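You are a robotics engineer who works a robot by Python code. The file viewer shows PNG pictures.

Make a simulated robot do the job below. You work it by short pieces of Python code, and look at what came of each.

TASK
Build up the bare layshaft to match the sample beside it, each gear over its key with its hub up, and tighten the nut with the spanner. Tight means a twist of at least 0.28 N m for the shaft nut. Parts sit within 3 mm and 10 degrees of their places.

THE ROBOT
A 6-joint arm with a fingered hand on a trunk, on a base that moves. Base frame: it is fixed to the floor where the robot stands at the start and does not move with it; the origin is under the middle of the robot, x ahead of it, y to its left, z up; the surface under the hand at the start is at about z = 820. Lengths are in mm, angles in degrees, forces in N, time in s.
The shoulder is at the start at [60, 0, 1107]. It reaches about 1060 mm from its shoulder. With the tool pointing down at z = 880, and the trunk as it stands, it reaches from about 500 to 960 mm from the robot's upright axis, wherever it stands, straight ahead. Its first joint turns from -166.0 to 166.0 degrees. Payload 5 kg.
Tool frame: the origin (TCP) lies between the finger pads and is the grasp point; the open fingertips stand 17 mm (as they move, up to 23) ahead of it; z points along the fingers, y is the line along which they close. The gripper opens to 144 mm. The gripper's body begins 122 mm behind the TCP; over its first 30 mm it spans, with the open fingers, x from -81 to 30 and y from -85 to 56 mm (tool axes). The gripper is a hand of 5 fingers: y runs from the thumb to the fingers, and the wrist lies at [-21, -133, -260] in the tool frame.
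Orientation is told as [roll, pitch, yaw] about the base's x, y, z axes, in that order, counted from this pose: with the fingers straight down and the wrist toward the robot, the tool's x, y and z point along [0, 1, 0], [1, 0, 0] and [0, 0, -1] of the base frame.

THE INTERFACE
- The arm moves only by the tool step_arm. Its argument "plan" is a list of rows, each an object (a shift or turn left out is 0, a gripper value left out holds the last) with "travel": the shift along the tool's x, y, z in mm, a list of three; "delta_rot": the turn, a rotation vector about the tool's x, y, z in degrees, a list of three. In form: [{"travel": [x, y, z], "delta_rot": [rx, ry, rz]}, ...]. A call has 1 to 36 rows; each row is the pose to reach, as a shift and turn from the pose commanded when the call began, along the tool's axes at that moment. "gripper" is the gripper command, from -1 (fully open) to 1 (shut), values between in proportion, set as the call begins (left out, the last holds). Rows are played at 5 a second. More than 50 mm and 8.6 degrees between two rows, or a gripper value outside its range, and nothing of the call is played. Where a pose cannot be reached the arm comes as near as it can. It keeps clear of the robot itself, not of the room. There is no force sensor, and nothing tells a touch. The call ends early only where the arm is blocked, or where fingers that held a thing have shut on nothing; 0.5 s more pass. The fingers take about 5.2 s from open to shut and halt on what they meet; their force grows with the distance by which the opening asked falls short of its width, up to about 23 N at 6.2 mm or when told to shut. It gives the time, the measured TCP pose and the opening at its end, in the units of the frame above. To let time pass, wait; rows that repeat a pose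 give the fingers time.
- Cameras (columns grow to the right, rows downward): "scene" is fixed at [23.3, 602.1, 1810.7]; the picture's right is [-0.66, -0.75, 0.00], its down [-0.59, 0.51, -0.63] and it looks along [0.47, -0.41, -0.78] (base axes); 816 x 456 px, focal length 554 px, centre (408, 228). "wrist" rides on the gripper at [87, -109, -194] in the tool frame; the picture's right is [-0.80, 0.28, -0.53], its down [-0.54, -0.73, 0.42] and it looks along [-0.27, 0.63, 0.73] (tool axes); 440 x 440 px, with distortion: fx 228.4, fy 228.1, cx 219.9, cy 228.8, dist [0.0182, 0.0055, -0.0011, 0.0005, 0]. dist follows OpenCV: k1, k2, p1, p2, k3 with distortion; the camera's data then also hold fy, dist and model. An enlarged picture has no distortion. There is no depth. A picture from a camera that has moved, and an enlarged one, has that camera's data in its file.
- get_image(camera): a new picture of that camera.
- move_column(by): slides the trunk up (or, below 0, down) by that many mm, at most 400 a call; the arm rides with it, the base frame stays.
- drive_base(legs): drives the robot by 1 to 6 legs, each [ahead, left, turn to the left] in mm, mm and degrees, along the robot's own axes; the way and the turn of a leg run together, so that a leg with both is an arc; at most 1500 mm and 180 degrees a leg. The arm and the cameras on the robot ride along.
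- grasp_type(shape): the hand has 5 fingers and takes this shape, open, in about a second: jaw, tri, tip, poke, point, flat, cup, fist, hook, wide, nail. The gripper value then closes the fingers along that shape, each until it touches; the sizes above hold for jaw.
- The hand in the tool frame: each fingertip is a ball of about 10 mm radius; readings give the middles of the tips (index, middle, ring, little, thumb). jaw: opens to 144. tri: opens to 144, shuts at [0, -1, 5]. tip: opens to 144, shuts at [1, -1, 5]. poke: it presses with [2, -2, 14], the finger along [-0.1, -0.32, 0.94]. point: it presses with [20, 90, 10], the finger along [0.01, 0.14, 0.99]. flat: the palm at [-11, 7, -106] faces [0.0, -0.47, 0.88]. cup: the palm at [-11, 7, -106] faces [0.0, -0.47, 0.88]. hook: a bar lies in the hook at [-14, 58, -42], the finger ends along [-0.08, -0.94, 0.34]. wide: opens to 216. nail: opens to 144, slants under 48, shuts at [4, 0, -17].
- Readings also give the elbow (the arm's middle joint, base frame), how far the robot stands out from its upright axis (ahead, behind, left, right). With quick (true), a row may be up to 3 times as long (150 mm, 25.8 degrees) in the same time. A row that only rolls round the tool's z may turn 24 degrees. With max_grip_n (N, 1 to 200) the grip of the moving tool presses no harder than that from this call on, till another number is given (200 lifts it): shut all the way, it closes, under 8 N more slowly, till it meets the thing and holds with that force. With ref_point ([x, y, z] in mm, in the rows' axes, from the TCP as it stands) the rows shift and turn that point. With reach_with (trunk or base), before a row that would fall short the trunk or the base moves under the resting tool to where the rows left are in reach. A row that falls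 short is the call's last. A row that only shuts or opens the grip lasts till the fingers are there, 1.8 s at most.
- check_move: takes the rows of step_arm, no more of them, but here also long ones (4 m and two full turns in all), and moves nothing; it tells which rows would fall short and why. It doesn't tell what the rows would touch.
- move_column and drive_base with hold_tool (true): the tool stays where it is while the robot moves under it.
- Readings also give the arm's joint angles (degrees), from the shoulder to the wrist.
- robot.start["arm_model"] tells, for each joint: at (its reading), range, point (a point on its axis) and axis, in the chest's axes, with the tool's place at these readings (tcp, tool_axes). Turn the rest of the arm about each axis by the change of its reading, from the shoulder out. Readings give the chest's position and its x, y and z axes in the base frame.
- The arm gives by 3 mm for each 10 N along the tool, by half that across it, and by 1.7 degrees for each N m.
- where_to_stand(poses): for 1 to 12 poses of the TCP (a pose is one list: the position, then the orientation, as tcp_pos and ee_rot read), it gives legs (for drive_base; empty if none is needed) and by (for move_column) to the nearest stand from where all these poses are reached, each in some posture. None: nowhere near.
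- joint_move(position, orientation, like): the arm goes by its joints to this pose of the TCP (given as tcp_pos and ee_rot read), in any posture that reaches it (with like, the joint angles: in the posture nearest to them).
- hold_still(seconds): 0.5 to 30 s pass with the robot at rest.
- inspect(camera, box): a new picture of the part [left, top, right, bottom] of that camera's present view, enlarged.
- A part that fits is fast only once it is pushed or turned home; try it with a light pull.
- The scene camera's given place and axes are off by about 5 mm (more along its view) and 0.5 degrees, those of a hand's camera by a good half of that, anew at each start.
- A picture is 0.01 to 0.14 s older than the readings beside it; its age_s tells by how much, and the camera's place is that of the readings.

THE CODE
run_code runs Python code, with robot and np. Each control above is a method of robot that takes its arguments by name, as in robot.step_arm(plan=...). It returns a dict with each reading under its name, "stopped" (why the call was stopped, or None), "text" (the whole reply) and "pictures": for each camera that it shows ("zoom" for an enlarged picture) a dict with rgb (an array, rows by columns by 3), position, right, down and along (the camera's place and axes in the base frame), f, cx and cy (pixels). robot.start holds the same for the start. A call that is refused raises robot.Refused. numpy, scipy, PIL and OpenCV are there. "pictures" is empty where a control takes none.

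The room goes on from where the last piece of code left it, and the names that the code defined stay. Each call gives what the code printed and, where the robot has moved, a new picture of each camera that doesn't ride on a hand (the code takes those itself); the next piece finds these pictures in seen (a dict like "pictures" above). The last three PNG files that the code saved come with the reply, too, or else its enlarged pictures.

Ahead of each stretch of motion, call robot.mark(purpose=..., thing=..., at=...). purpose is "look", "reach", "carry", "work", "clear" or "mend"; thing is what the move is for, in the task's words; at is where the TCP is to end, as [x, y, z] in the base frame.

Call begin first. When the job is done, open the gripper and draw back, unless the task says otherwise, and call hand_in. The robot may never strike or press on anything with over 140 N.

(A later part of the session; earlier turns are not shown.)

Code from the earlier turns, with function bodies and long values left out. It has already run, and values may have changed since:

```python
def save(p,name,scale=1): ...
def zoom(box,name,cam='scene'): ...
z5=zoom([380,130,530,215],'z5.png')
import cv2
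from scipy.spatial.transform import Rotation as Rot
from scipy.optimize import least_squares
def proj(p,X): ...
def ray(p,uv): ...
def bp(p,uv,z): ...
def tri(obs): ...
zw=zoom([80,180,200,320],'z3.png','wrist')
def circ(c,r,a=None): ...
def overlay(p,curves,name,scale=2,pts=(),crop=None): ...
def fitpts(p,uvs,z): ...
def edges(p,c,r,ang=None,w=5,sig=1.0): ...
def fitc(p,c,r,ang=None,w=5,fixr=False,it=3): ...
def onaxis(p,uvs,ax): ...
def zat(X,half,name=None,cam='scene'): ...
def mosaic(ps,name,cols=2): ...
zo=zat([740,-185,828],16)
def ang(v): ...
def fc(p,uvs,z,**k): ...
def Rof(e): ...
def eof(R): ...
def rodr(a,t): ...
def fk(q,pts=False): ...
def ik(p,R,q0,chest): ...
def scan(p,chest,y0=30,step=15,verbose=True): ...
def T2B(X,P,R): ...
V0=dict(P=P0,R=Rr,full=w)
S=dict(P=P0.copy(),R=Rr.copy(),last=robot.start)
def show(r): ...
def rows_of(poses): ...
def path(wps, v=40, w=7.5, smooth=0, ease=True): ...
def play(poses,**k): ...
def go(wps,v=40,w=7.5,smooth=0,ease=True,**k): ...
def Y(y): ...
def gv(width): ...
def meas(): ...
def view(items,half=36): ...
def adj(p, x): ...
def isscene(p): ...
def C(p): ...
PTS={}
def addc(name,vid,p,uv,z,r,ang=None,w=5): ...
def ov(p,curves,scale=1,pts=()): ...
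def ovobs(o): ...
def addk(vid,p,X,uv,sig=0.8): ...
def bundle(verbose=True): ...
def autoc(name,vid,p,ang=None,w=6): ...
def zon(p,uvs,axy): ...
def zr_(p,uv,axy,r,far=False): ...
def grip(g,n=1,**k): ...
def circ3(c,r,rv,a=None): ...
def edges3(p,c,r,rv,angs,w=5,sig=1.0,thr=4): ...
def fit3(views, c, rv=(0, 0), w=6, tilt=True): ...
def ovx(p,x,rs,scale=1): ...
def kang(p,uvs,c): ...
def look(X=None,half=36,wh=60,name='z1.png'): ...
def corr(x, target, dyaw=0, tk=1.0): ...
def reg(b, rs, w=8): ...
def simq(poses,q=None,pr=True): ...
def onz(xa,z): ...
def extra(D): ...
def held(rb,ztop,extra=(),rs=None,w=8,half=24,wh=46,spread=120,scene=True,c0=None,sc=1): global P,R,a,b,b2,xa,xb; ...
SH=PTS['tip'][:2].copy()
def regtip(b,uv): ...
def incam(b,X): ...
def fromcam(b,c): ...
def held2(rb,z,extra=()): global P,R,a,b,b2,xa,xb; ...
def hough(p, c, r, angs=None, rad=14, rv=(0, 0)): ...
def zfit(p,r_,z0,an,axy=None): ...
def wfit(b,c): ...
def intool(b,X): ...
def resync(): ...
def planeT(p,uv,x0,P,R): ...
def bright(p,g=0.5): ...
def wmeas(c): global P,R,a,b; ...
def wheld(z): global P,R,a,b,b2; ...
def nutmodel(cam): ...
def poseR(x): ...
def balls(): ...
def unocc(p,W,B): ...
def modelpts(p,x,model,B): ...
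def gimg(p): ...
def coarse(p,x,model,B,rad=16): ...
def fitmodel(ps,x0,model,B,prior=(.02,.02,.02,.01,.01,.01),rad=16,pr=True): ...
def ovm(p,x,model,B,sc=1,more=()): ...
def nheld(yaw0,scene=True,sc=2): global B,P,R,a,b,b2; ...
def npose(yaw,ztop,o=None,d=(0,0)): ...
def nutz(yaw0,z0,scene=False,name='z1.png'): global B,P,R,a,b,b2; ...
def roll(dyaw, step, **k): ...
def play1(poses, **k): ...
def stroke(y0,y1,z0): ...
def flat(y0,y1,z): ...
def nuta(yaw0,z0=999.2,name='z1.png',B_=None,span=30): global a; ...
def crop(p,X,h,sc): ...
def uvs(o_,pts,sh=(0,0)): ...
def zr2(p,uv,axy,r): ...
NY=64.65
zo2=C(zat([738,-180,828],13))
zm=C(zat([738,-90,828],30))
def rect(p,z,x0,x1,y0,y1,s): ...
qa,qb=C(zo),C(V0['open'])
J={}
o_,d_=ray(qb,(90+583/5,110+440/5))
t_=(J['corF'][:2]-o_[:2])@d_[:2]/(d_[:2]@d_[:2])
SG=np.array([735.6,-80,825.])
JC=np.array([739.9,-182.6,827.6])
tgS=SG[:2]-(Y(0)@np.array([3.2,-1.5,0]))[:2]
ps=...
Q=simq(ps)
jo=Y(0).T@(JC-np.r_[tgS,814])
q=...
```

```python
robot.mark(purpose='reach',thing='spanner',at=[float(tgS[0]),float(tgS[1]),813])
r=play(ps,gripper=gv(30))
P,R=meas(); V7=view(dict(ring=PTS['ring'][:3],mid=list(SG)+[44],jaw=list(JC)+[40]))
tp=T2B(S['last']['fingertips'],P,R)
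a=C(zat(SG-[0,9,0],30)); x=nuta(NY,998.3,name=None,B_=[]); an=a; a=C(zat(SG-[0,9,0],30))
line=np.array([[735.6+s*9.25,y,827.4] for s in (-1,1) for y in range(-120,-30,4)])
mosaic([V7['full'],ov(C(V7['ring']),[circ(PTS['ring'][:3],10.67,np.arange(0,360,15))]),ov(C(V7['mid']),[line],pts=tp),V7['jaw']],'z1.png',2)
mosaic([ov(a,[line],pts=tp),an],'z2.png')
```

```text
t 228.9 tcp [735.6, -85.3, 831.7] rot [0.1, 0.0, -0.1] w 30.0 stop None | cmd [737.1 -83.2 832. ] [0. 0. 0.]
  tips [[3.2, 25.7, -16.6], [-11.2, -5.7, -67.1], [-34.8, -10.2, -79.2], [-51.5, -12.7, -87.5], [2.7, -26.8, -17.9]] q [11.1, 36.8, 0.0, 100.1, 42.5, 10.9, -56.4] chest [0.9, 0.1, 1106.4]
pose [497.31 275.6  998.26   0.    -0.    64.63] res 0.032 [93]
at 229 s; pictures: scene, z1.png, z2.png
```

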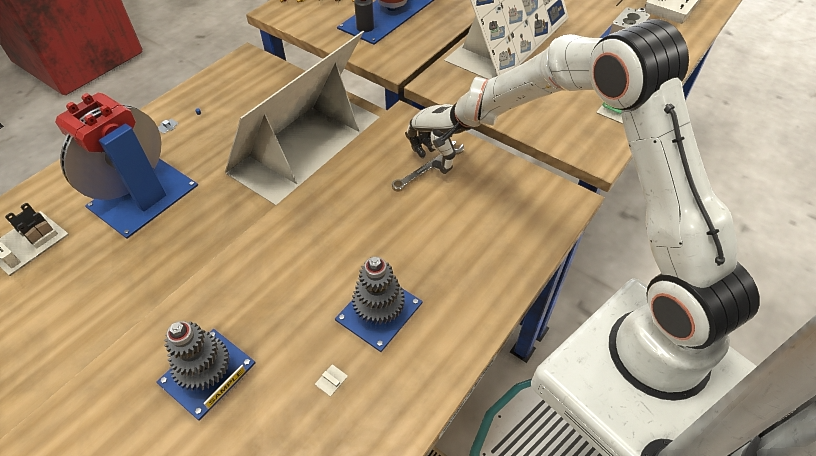

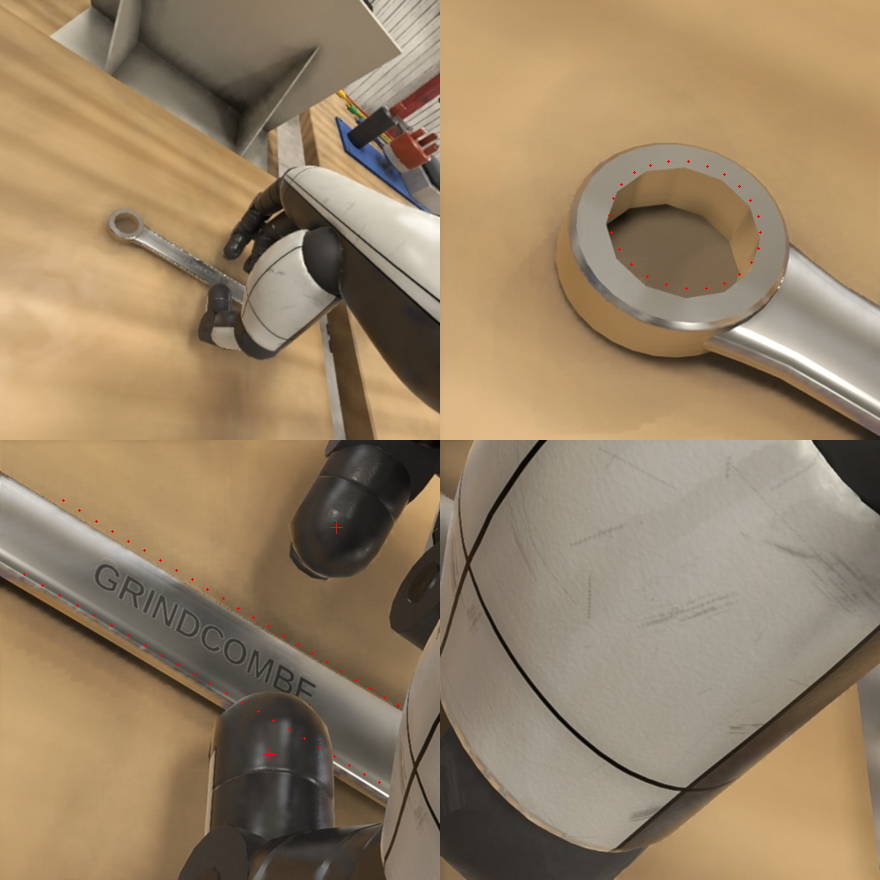

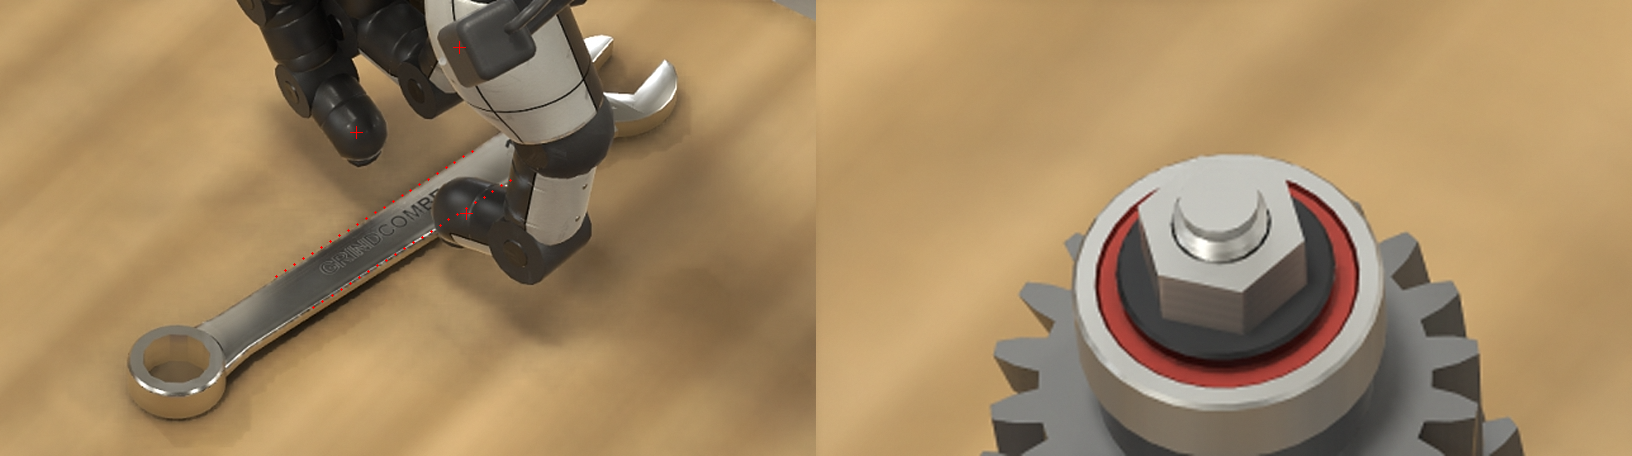

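```python
r=go([(np.r_[736.8,-82.0,812.3],Y(0))],v=8)
r=grip(1,max_grip_n=6)
def slook(name='z1.png'):
    global a,V8,P,R
    P,R=meas(); V8=view(dict(ring=P+R@np.array([102,-1.5,-18]),mid=list(P+R@np.array([8,-1.5,-13]))+[40]))
    a=C(zat(P+R@np.array([0,0,-13])-[0,9,0],36))
    mosaic([a,bright(V8['mid'],.7),V8['ring']],name,2)
slook()
```

```text
t 230.0 tcp [736.8, -83.2, 814.9] rot [0.1, -0.1, 0.0] w 30.9 stop None | cmd [736.8 -82.  812.3] [0. 0. 0.]
  tips [[3.2, 25.7, -16.6], [-11.2, -5.7, -67.1], [-34.8, -10.2, -79.2], [-51.5, -12.7, -87.5], [2.7, -26.8, -17.9]] q [11.0, 38.9, 0.0, 99.8, 52.0, 9.4, -65.2] chest [0.8, -0.0, 1106.5]
t 231.7 tcp [736.1, -84.1, 813.1] rot [0.1, 0.0, -0.1] w 14.9 stop None | cmd [736.8 -82.  812.3] [0. 0. 0.]
  tips [[5.2, 14.3, -16.5], [-12.5, -5.9, -74.5], [-35.4, -10.3, -85.2], [-50.1, -9.2, -94.3], [2.2, -19.5, -17.4]] q [11.0, 38.9, 0.0, 99.8, 52.3, 9.4, -65.5] chest [0.7, -0.0, 1106.4]
at 232 s; pictures: scene, z1.png
```

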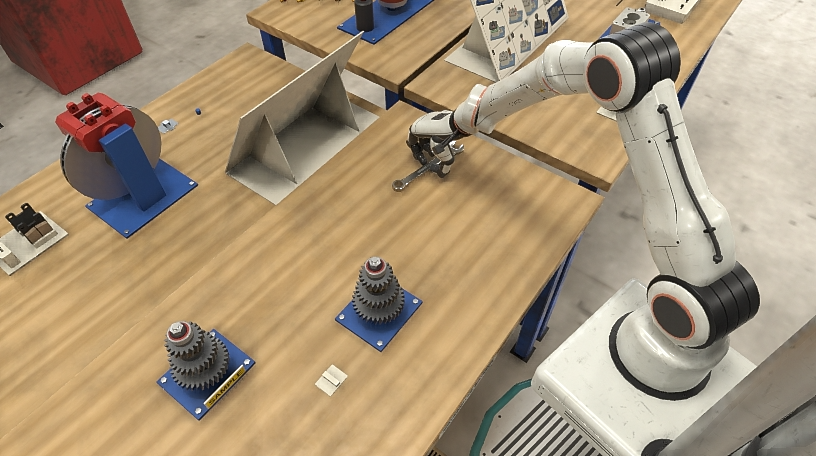

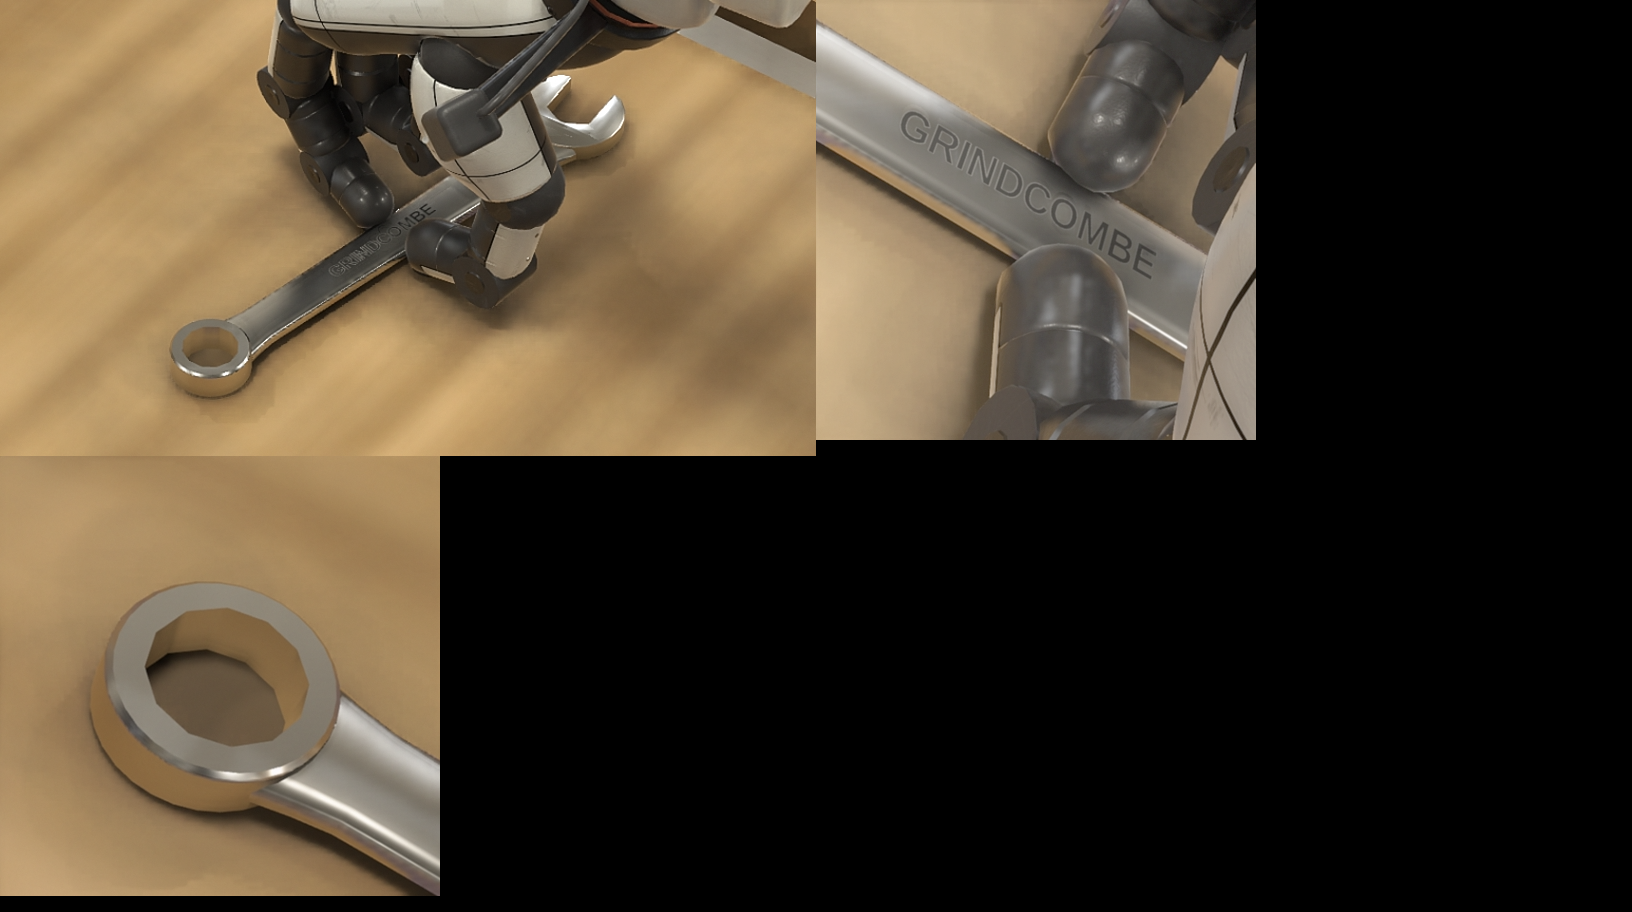

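```python
def ringtool():
    q=C(V8['ring']);c=P+R@np.array([102,-1.5,-18]);x=fit3([(q,10.67,0,None)],bp(q,hough(q,c,10.67,rad=40),c[2]),w=4);return intool(q,x),x
rt0=ringtool();print(rt0[0])
robot.mark(purpose='carry',thing='spanner',at=[592,314,985])
r=go([(S['P']+[0,0,2],S['R']),(S['P']+[0,0,18],S['R'])],v=[1,6],max_grip_n=12)
slook();print(ringtool()[0])
```

```text
fit [733.74  20.13 831.56] tilt [0.54 0.16] res 0.077 [89]
[104.35  -3.7  -19.41]
t 233.4 tcp [735.1, -83.2, 830.4] rot [0.1, 0.0, -0.1] w 14.5 stop None | cmd [736.8 -82.  830.3] [0. 0. 0.]
  tips [[5.2, 14.3, -16.5], [-12.1, -4.8, -76.1], [-34.8, -8.1, -85.6], [-51.8, -9.7, -93.1], [2.2, -19.5, -17.4]] q [11.0, 36.9, 0.0, 100.2, 43.4, 10.7, -57.1] chest [1.0, 0.1, 1106.4]
fit [733.09  19.93 845.47] tilt [ 0.2  -2.41] res 0.074 [90]
[104.02  -4.4  -16.06]
at 233 s; pictures: scene, z1.png
```

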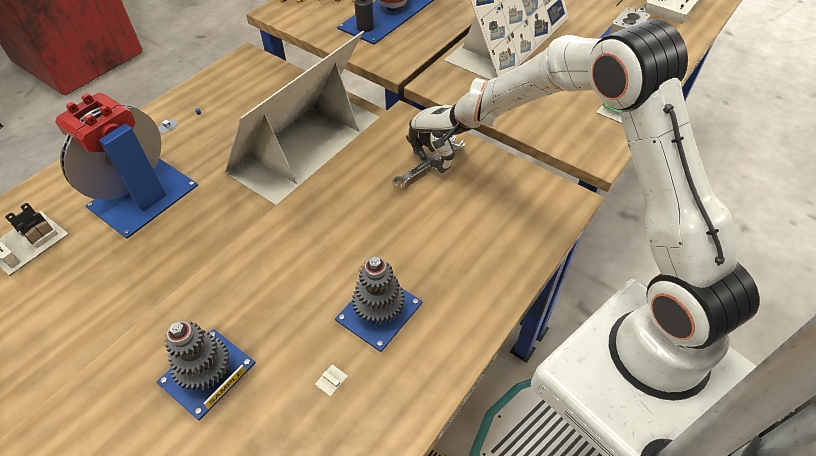

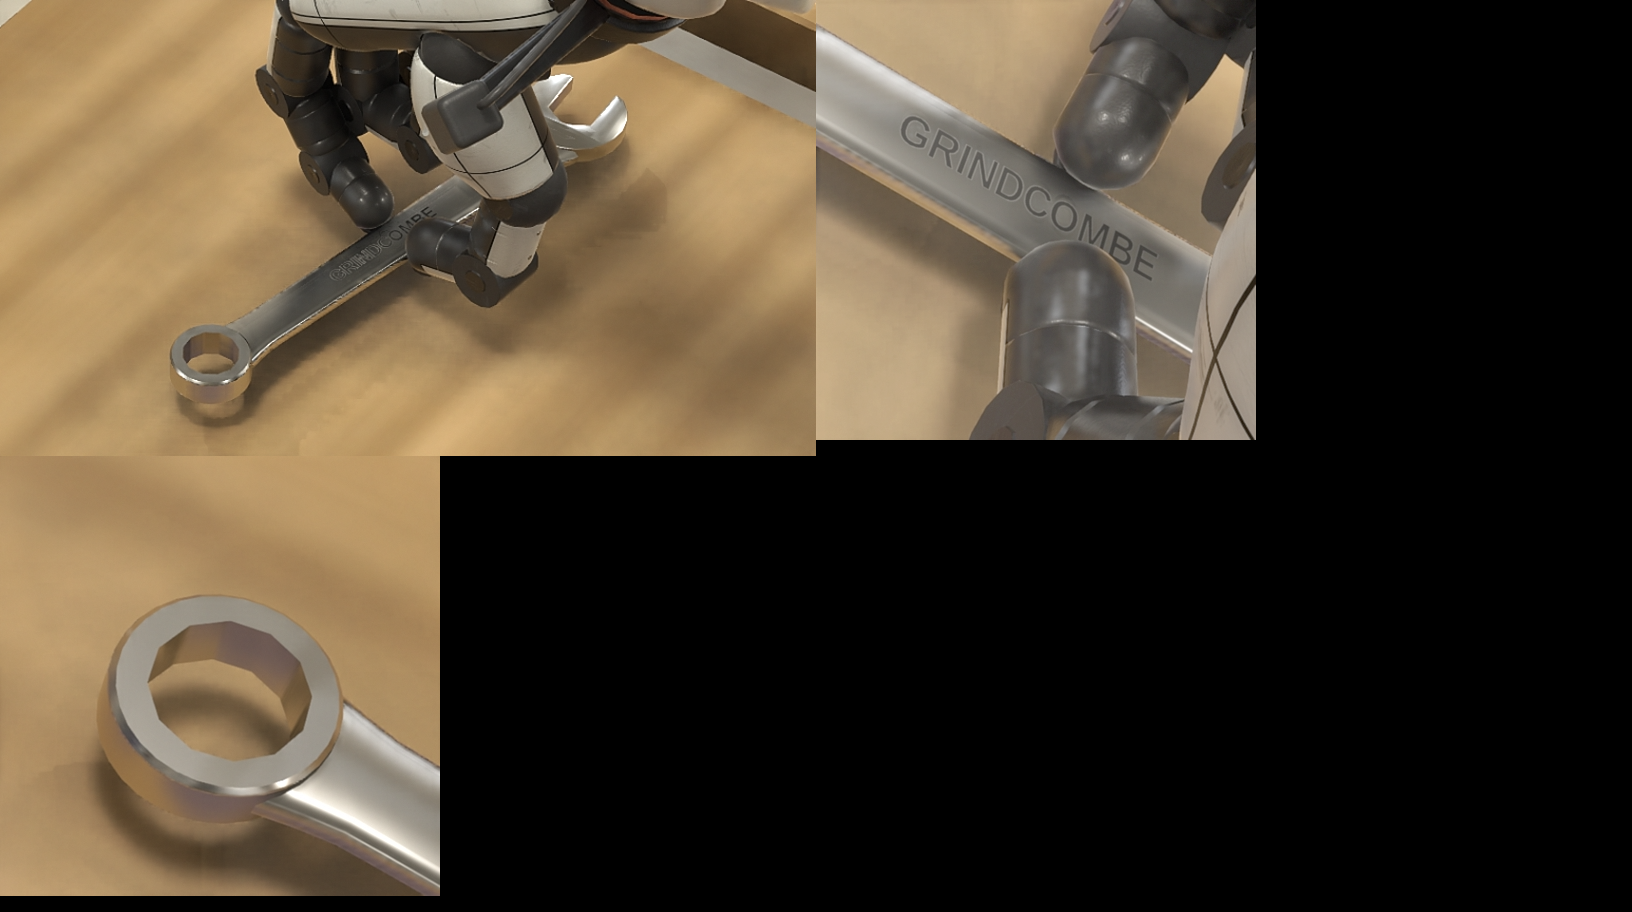

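```python
import time
rt1=ringtool()[0]; time.sleep(1.0); slook(); rt2=ringtool()[0]; print(rt2-rt1)
# spanner model in its own frame: origin at the nut's place in the jaw, top face; x out of the jaw
zh_=827.6
def sp(u): return bp(qa,(180+u[0]/3,110+u[1]/3),zh_)
tF,cF,bk,cN,tN=[sp(u) for u in [(709,106),(541,301),(636,402),(828,417),(1001,224)]]
ex=(tF-cF+tN-cN);ex/=np.linalg.norm(ex);ey=np.array([-ex[1],ex[0],0]);O=(cF+cN)/2+5.9*ex
Rs=Rot.from_rotvec([0.63,0,0],degrees=True).as_matrix()@np.array([ex,ey,[0,0,1]]).T
loc=lambda X:Rs.T@(X-O)
print(O,ang(ex),[loc(v) for v in (tF,cF,bk,cN,tN)])
outl=np.array([loc(sp(u)) for u in [(690,92),(645,85),(580,97),(510,122),(445,163),(392,215),(362,270),(355,325),(365,378),(400,440),(455,497),(540,540),(630,568),(720,576),(820,567),(910,540),(985,495),(1040,435),(1066,365),(1066,305),(1040,255)]]);outl[:,2]=0
RL=loc(PTS['ring'][:3]-[0,0,0.3]);print(RL)
jo=np.array([-98.3,2.0,-14.0]); JD=34.65+180
def spose(yaw,back,ztop):
    d=np.radians(yaw-75.3); Rp=Y(yaw); return np.r_[SH-back*np.array([np.cos(d),np.sin(d)]),ztop]-Rp@jo,Rp
if np.abs(rt2-rt1).max()<0.8:
    g=spose(-70.05,34,1003)
    ps=path([(S['P']+[0,5,40],Y(-2)),([715,130,990],Y(-36)),(g[0]+[38,0,16],Y(-66)),g],v=[15,34,34,14],w=6,smooth=2.2);Q=simq(ps)
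    print(np.array([p_+R_@jo for p_,R_ in ps])[-9:]-np.r_[SH,998.3])
```

```text
fit [733.09  19.93 845.47] tilt [ 0.2  -2.41] res 0.074 [90]
fit [733.05  19.93 845.54] tilt [ 0.04 -2.3 ] res 0.076 [90]
[-0.   -0.04 -0.07]
[ 739.43 -182.54  827.6 ] 285.1636465299814 [array([14.24, 10.08,  0.12]), array([-6.27,  9.84, -0.09]), array([-10.75,   0.52,  -0.12]), array([-5.53, -9.84, -0.03]), array([ 14.9 , -10.08,   0.19])]
[-196.11   48.79    2.16]
n 22 err 0.0 maxstep [ 4.  4.  0.  7. 22.  8. 27.] min [-42.  24.   0.  63. -69.  11. -57.] max [ 11.  43.   0. 103.  43. 106.  85.] end [-42.  42.   0.  67. -67. 106.  85.]
[[ 120.64 -129.38   11.91]
 [ 106.15  -92.2    14.24]
 [  92.16  -54.61   16.57]
 [  78.71  -18.19   18.58]
 [  65.58    5.95   17.98]
 [  52.42   15.46   14.33]
 [  39.57   17.48    9.28]
 [  31.09   18.83    5.93]
 [  27.97   19.33    4.7 ]]
at 233 s; pictures: z1.png
```

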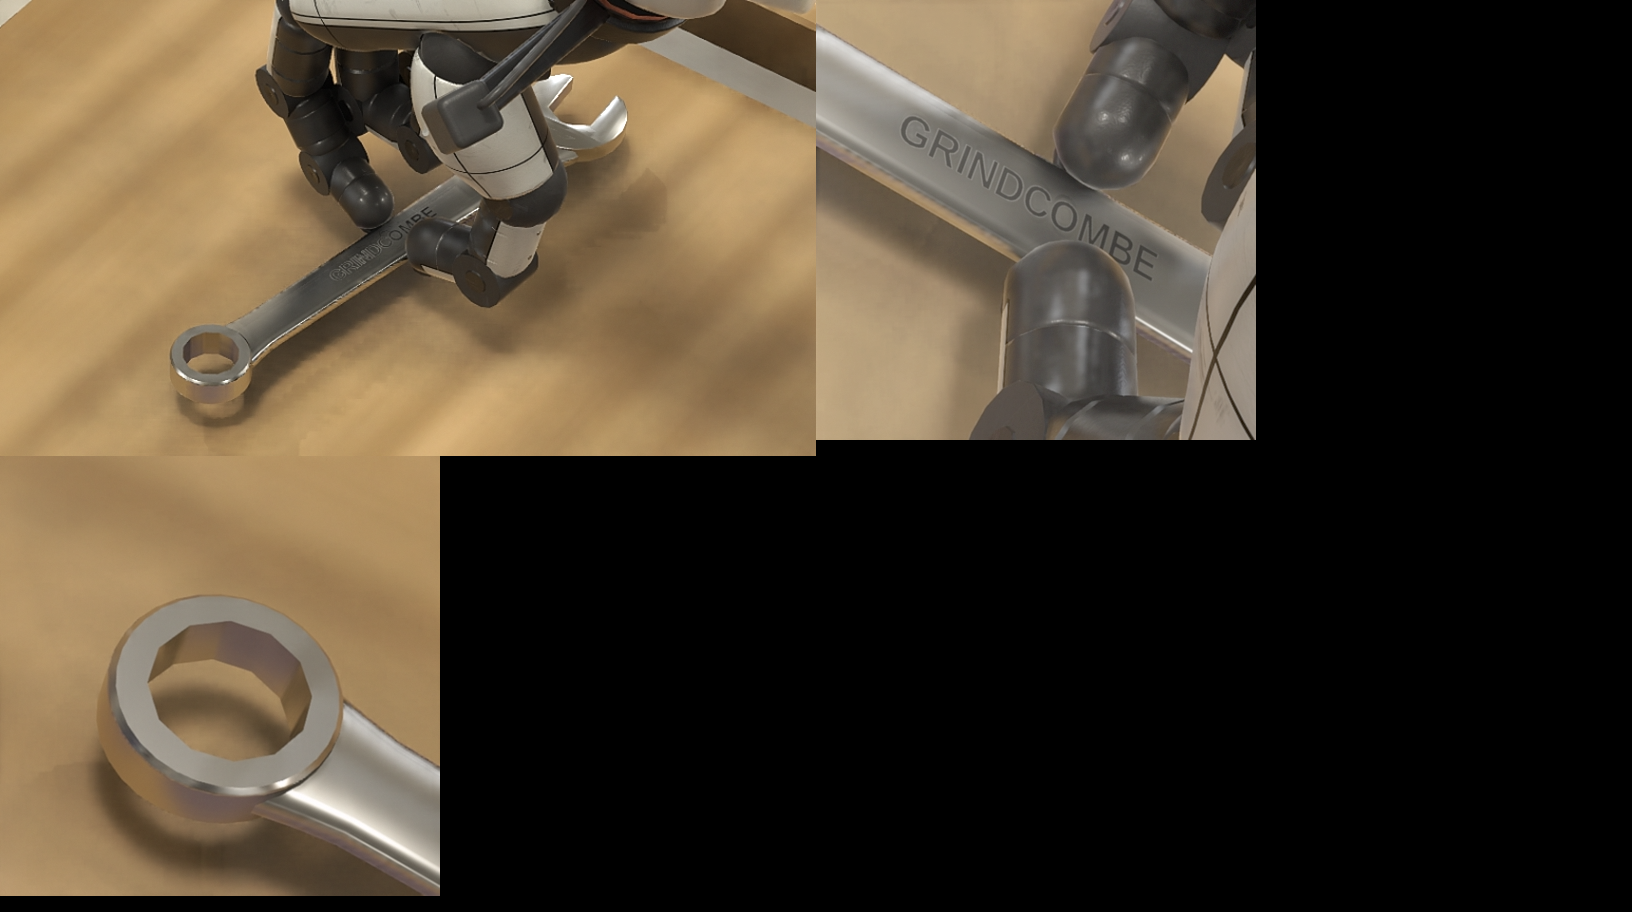

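```python
r=play(ps)
P,R=meas(); V8=view(dict(ring=P+R@np.array([104,-4,-16]),mid=list(P+R@np.array([8,-1.5,-13]))+[40])); print(ringtool()[0])
a=C(zat(np.r_[SH+[14,1],998],20)); aL=C(zat(P+[0,-9,15],50))
mosaic([cv2.resize(a['rgb'],None,fx=2,fy=2,interpolation=cv2.INTER_CUBIC)],'z1.png',1)
mosaic([aL,V8['full']],'z2.png')
```

```text
t 238.8 tcp [617.9, 328.1, 989.3] rot [-0.4, 0.2, -70.0] w 13.4 stop None | cmd [617.  330.3 989. ] [  0.    0.  -70.1]
  tips [[4.8, 15.0, -15.9], [-11.0, -5.0, -75.2], [-34.8, -8.1, -85.6], [-51.8, -9.7, -93.1], [2.2, -19.5, -17.4]] q [-42.1, 41.3, 0.0, 67.5, -67.4, 106.3, 84.7] chest [1.6, 1.0, 1106.1]
fit [ 715.29  363.48 1002.98] tilt [-2.71  0.36] res 0.078 [88]
[104.26  -0.55 -14.07]
at 239 s; pictures: scene, z1.png, z2.png
```

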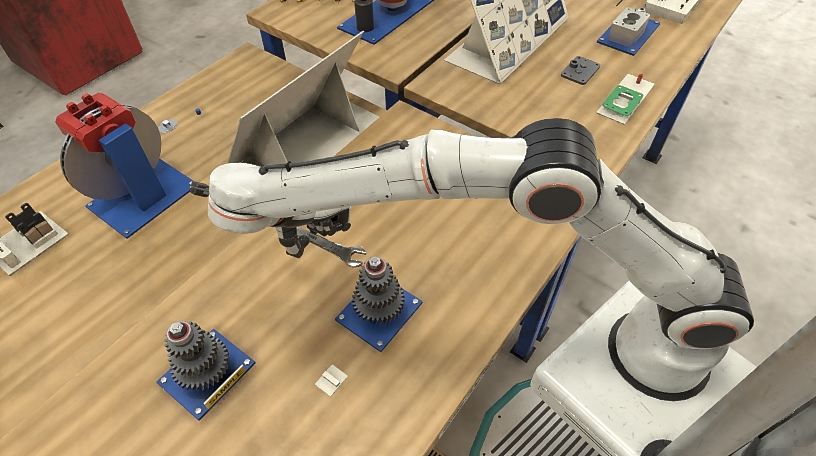

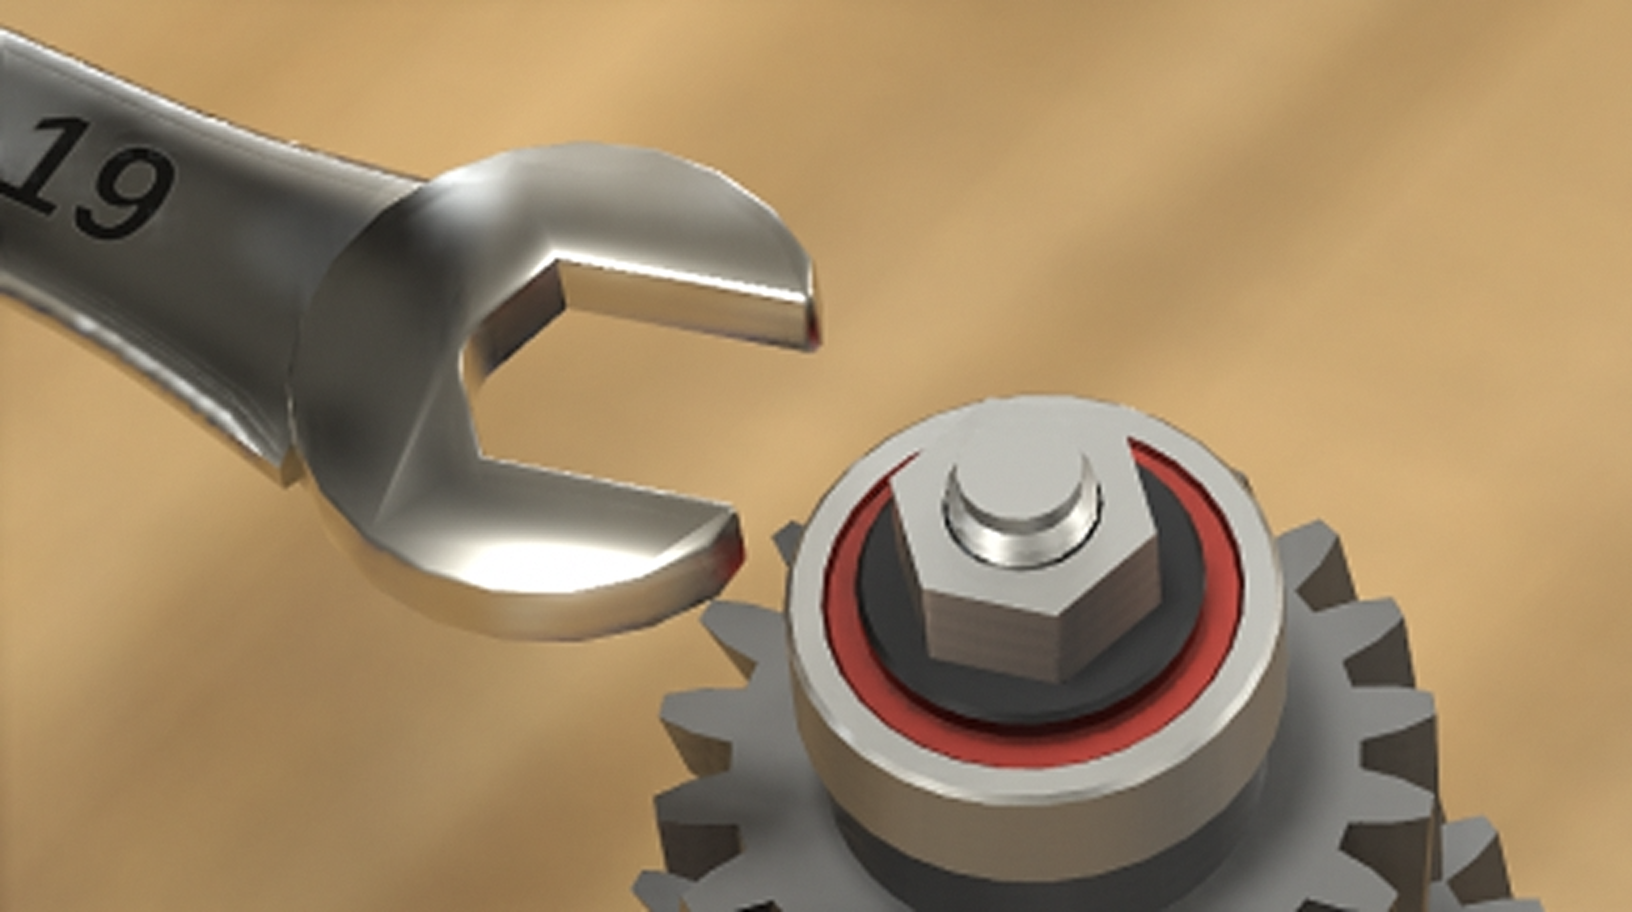

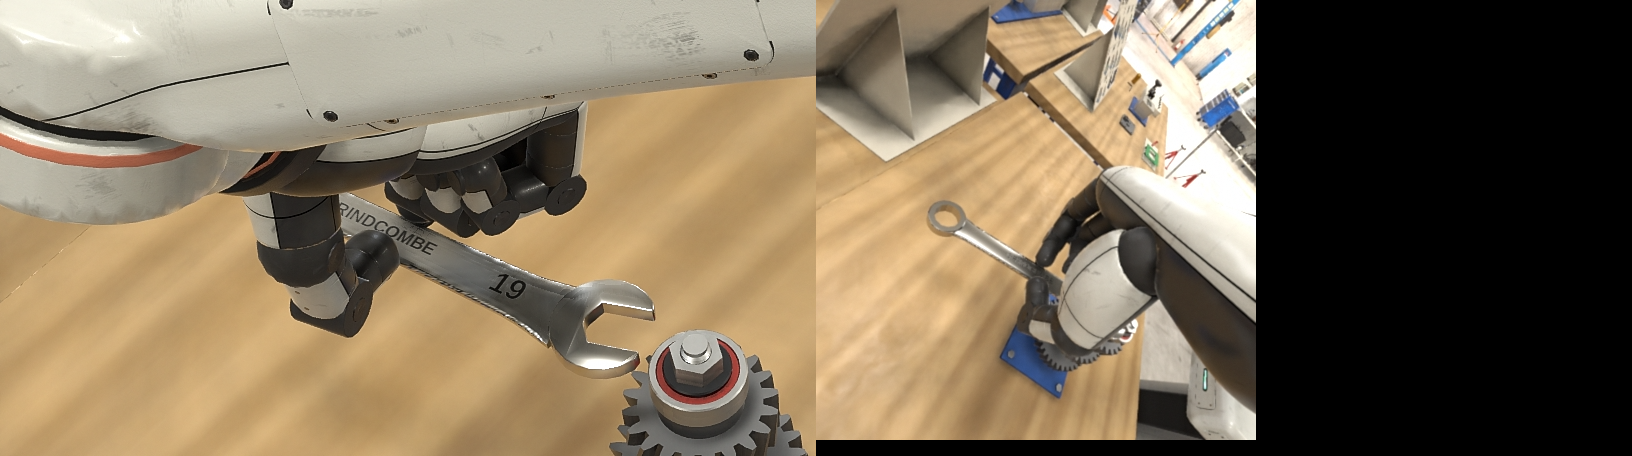

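```python
V8.update(view(dict(nut=list(np.r_[SH,995])+[26])))
aT=C(zat(P+R@np.array([0,0,-12])-[0,9,0],16))
up=lambda p,g=.7,s=2:cv2.resize(bright(p,g),None,fx=s,fy=s,interpolation=cv2.INTER_CUBIC)
mosaic([up(V8['mid']),up(V7['mid']),ov(C(V8['nut']),[circ(np.r_[SH,1003.4],5.04,np.arange(0,360,20)),circ(np.r_[SH,974.75],20,np.arange(0,360,10))],2)],'z1.png',2)
mosaic([up(aT)],'z2.png',1)
```

```text
at 239 s; pictures: z1.png, z2.png
```

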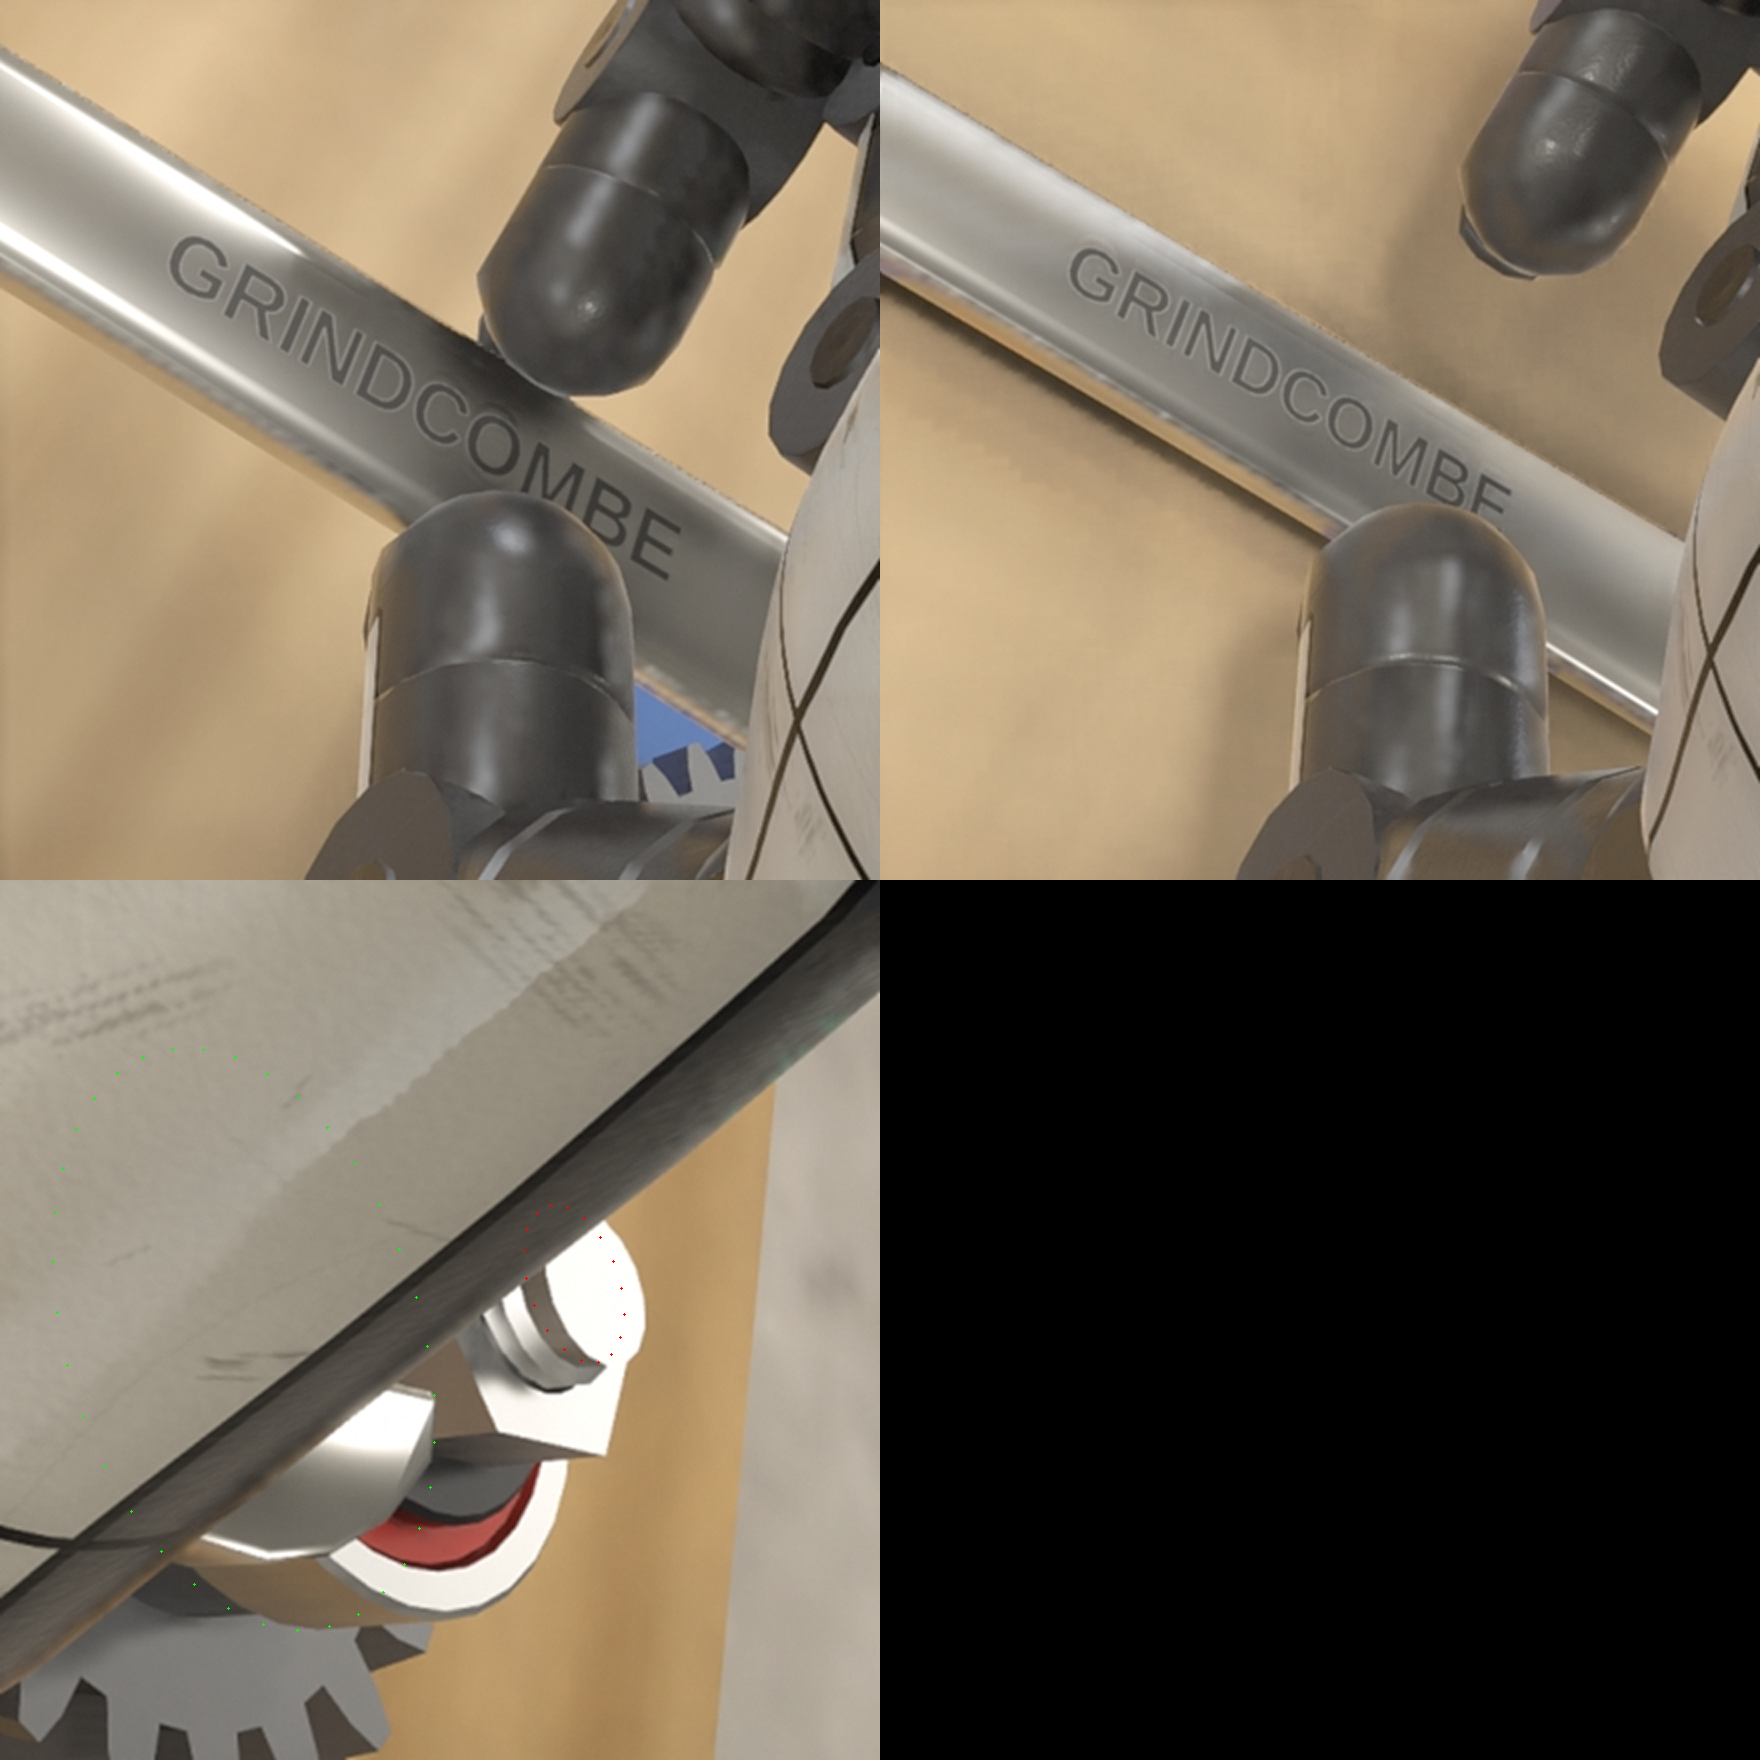

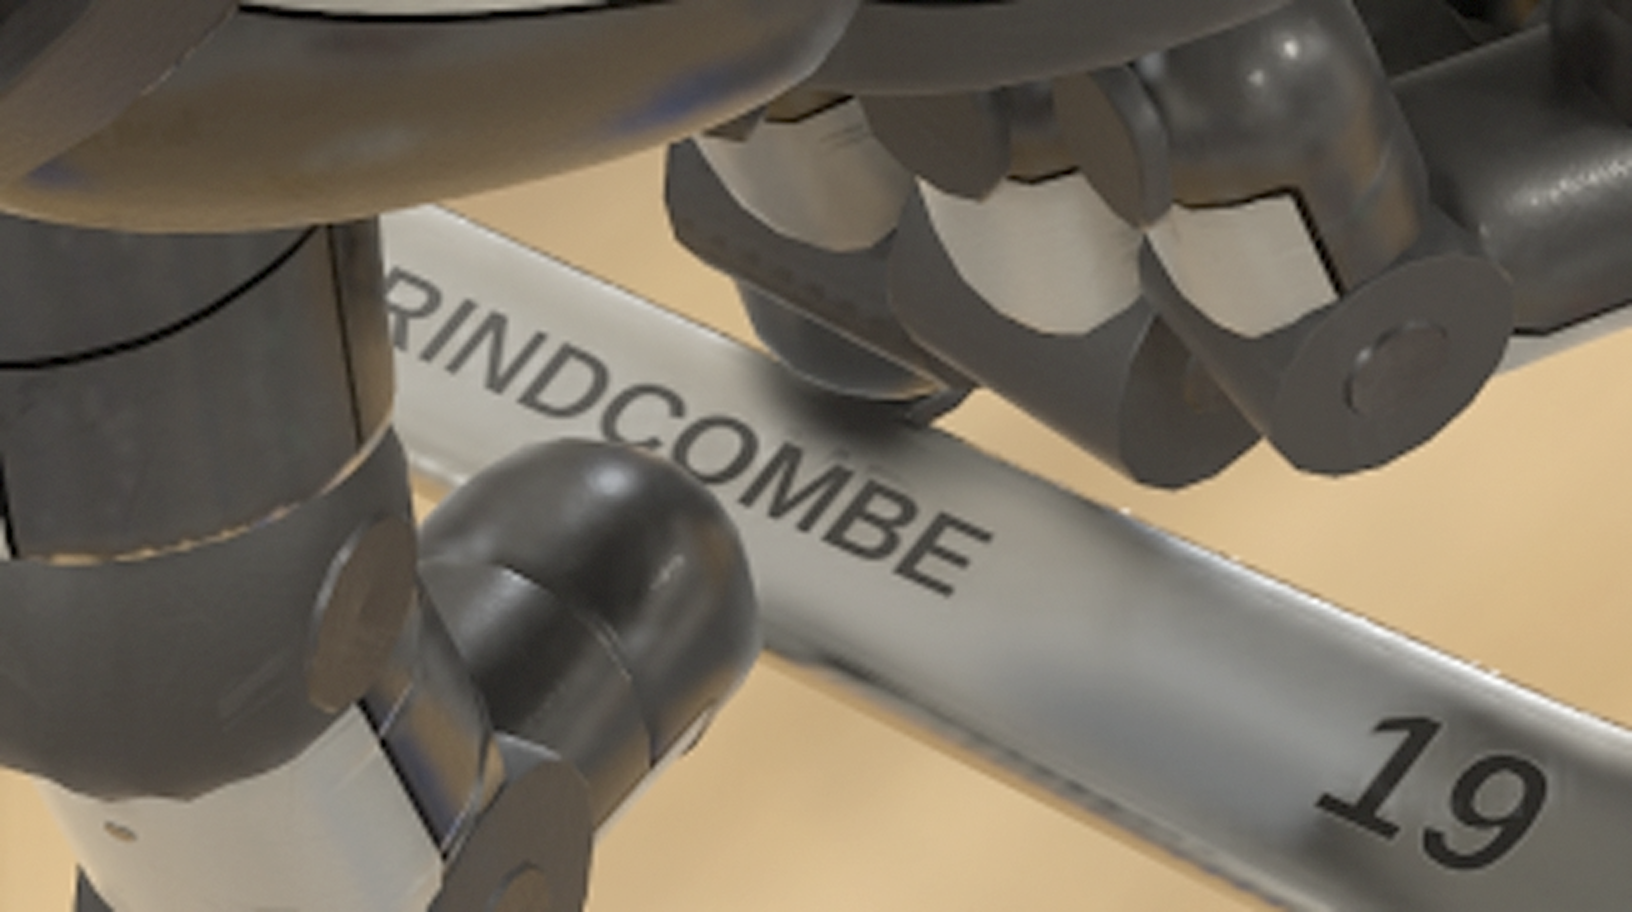

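```python
P,R=meas()
pts=dict(tF=(14.24,10.08,0),cF=(-6.27,9.84,0),bk=(-10.75,.5,0),cN=(-5.53,-9.84,0),tN=(14.9,-10.08,0))
Etr=loc(np.array([739.1,-98.7,828.]));Ebr=loc(np.array([734.0,-98.8,828.]));Gl=loc(np.array([736.1,-44.7,828.]))
print(Etr,Ebr,Gl,RL)
wn=C(V8['nut']);wm=C(V8['mid']);wr=C(V8['ring'])
rt,xr=ringtool();print(rt,xr)
obs=[(a,pts['cF'],(278,130)),(a,pts['tF'],(402.5,148.5)),(a,pts['bk'],(230.5,176.5)),(a,pts['cN'],(240.5,228)),(a,pts['tN'],(366.5,253)),
 (aT,Etr,(496.5,267.5)),(aT,Ebr,(476.5,299))]
obw=[(wn,pts['tN'],(217,258)),(wm,Etr,(341,264)),(wm,Ebr,(333.5,289.5)),(wm,Gl,(84,132.5)),(wr,RL,proj(wr,xr[:3])[0])]
def sR(x): return Rot.from_euler('xyz',x[3:6],degrees=True).as_matrix()
def res(x):
    r=[]
    for p,X,u in obs:
        W=x[:3]+sR(x)@np.array(X);r+=list((proj(p,W)[0]-u)*((W-p['position'])@p['along'])/p['f'])
    for p,X,u in obw:
        W=x[:3]+sR(x)@np.array(X)+x[6:9];r+=list((proj(p,W)[0]-u)*((W-p['position'])@p['along'])/p['f'])
    W=np.r_[SH,1003.4]+x[6:9];p=wn;r+=list((proj(p,W)[0]-(297.5,202.5))*((W-p['position'])@p['along'])/p['f'])
    return np.r_[r,x[6:9]*.2]
o=least_squares(res,np.r_[525,295,1003,0,0,214,0,0,0]);print(o.x,o.fun.round(1));xs=o.x
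def sout(x): return np.array([x[:3]+sR(x)@np.r_[p_[:2],0] for p_ in outl])
mosaic([ov(a,[sout(xs)],1),ov(wn,[sout(xs)+xs[6:9]],1)],'z1.png',2)
print(np.array(outl).shape, R.T@(xs[:3]+xs[6:9]-P))
```

```text
[-81.01  21.61  -0.52] [-82.25  16.66  -0.52] [-133.91   32.84   -1.12] [-196.11   48.79    2.16]
fit [ 715.29  363.48 1002.98] tilt [-2.71  0.36] res 0.078 [88]
[104.26  -0.55 -14.07] [ 715.29  363.48 1002.98   -2.71    0.36]
[ 526.27  295.64 1004.92    1.21   -1.92  213.81   -0.97   -0.59    0.67] [-0.1 -0.2 -0.4  0.5  0.3 -1.   0.4  0.1 -0.1  0.2  0.1  0.5 -0.2  0.
 -0.1  0.2 -0.2  0.2 -0.1  0.   0.8 -0.9 -0.4  0.4 -0.1  0.1 -0.2 -0.1
  0.1]
(21, 3) [-98.43  -0.67 -15.6 ]
at 239 s; pictures: z1.png
```

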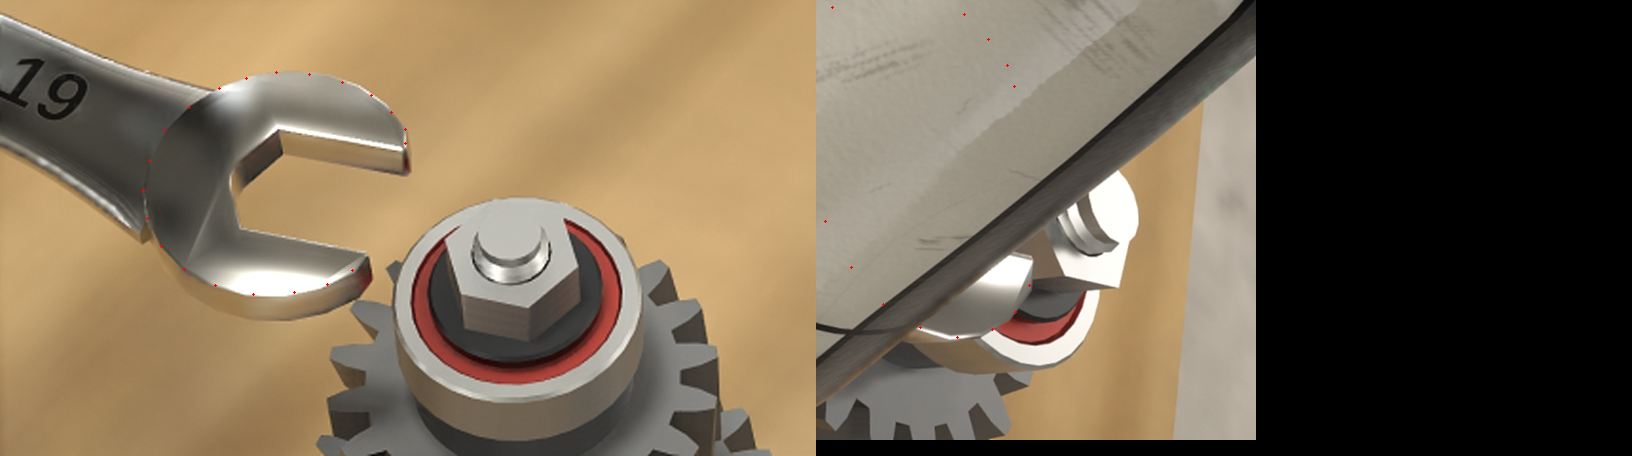

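```python
def jtarget(x,back,z,yaw,lat=0):
    d=np.radians(yaw);u=np.array([np.cos(d),np.sin(d)]);n=np.array([-u[1],u[0]])
    D=Rot.from_euler('z',yaw,degrees=True).as_matrix()@sR(x).T
    return np.r_[SH-back*u+lat*n,z]+D@(S['P']-x[:3]),D@S['R']
xs[3]=1.6
pt,Rt=jtarget(xs,22.5,998.7,214.65);print(pt,eof(Rt))
robot.mark(purpose='carry',thing='spanner',at=[float(v) for v in pt])
r=go([(pt,Rt)],v=8,w=2)
def slook2(name='z1.png'):
    global a,aT,V8,P,R
    P,R=meas(); V8=view(dict(ring=P+R@np.array([104,-.5,-14]),mid=list(P+R@np.array([8,-1.5,-13]))+[40],nut=list(SH)+[996,30]))
    a=C(zat(np.r_[SH+[8,6]-[0,9],996],18));aT=C(zat(P+R@np.array([0,0,-13])-[0,9,0],36))
    mosaic([a,bright(V8['nut'],.8)],name,2)
slook2();print(P,eof(R),S['last']['grip_width'],ringtool())
```

```text
[606.23 325.   985.36] [  1.48   2.01 -69.21]
t 239.8 tcp [605.9, 322.9, 984.4] rot [1.6, 2.0, -69.6] w 13.4 stop None | cmd [606.2 325.  985.4] [  1.5   2.  -69.2]
  tips [[4.8, 15.0, -15.9], [-11.0, -5.0, -75.2], [-34.8, -8.1, -85.6], [-51.8, -9.7, -93.1], [2.2, -19.5, -17.4]] q [-42.0, 36.8, 0.0, 74.9, -63.6, 99.4, 90.2] chest [1.4, 0.9, 1106.1]
fit [ 702.53  358.28 1001.97] tilt [ 0.33 -0.31] res 0.075 [82]
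[605.9 322.9 984.4] [  1.6   2.  -69.6] 13.4 (array([104.19,  -1.22, -15.01]), array([ 702.53,  358.28, 1001.97,    0.33,   -0.31]))
at 240 s; pictures: scene, z1.png
```

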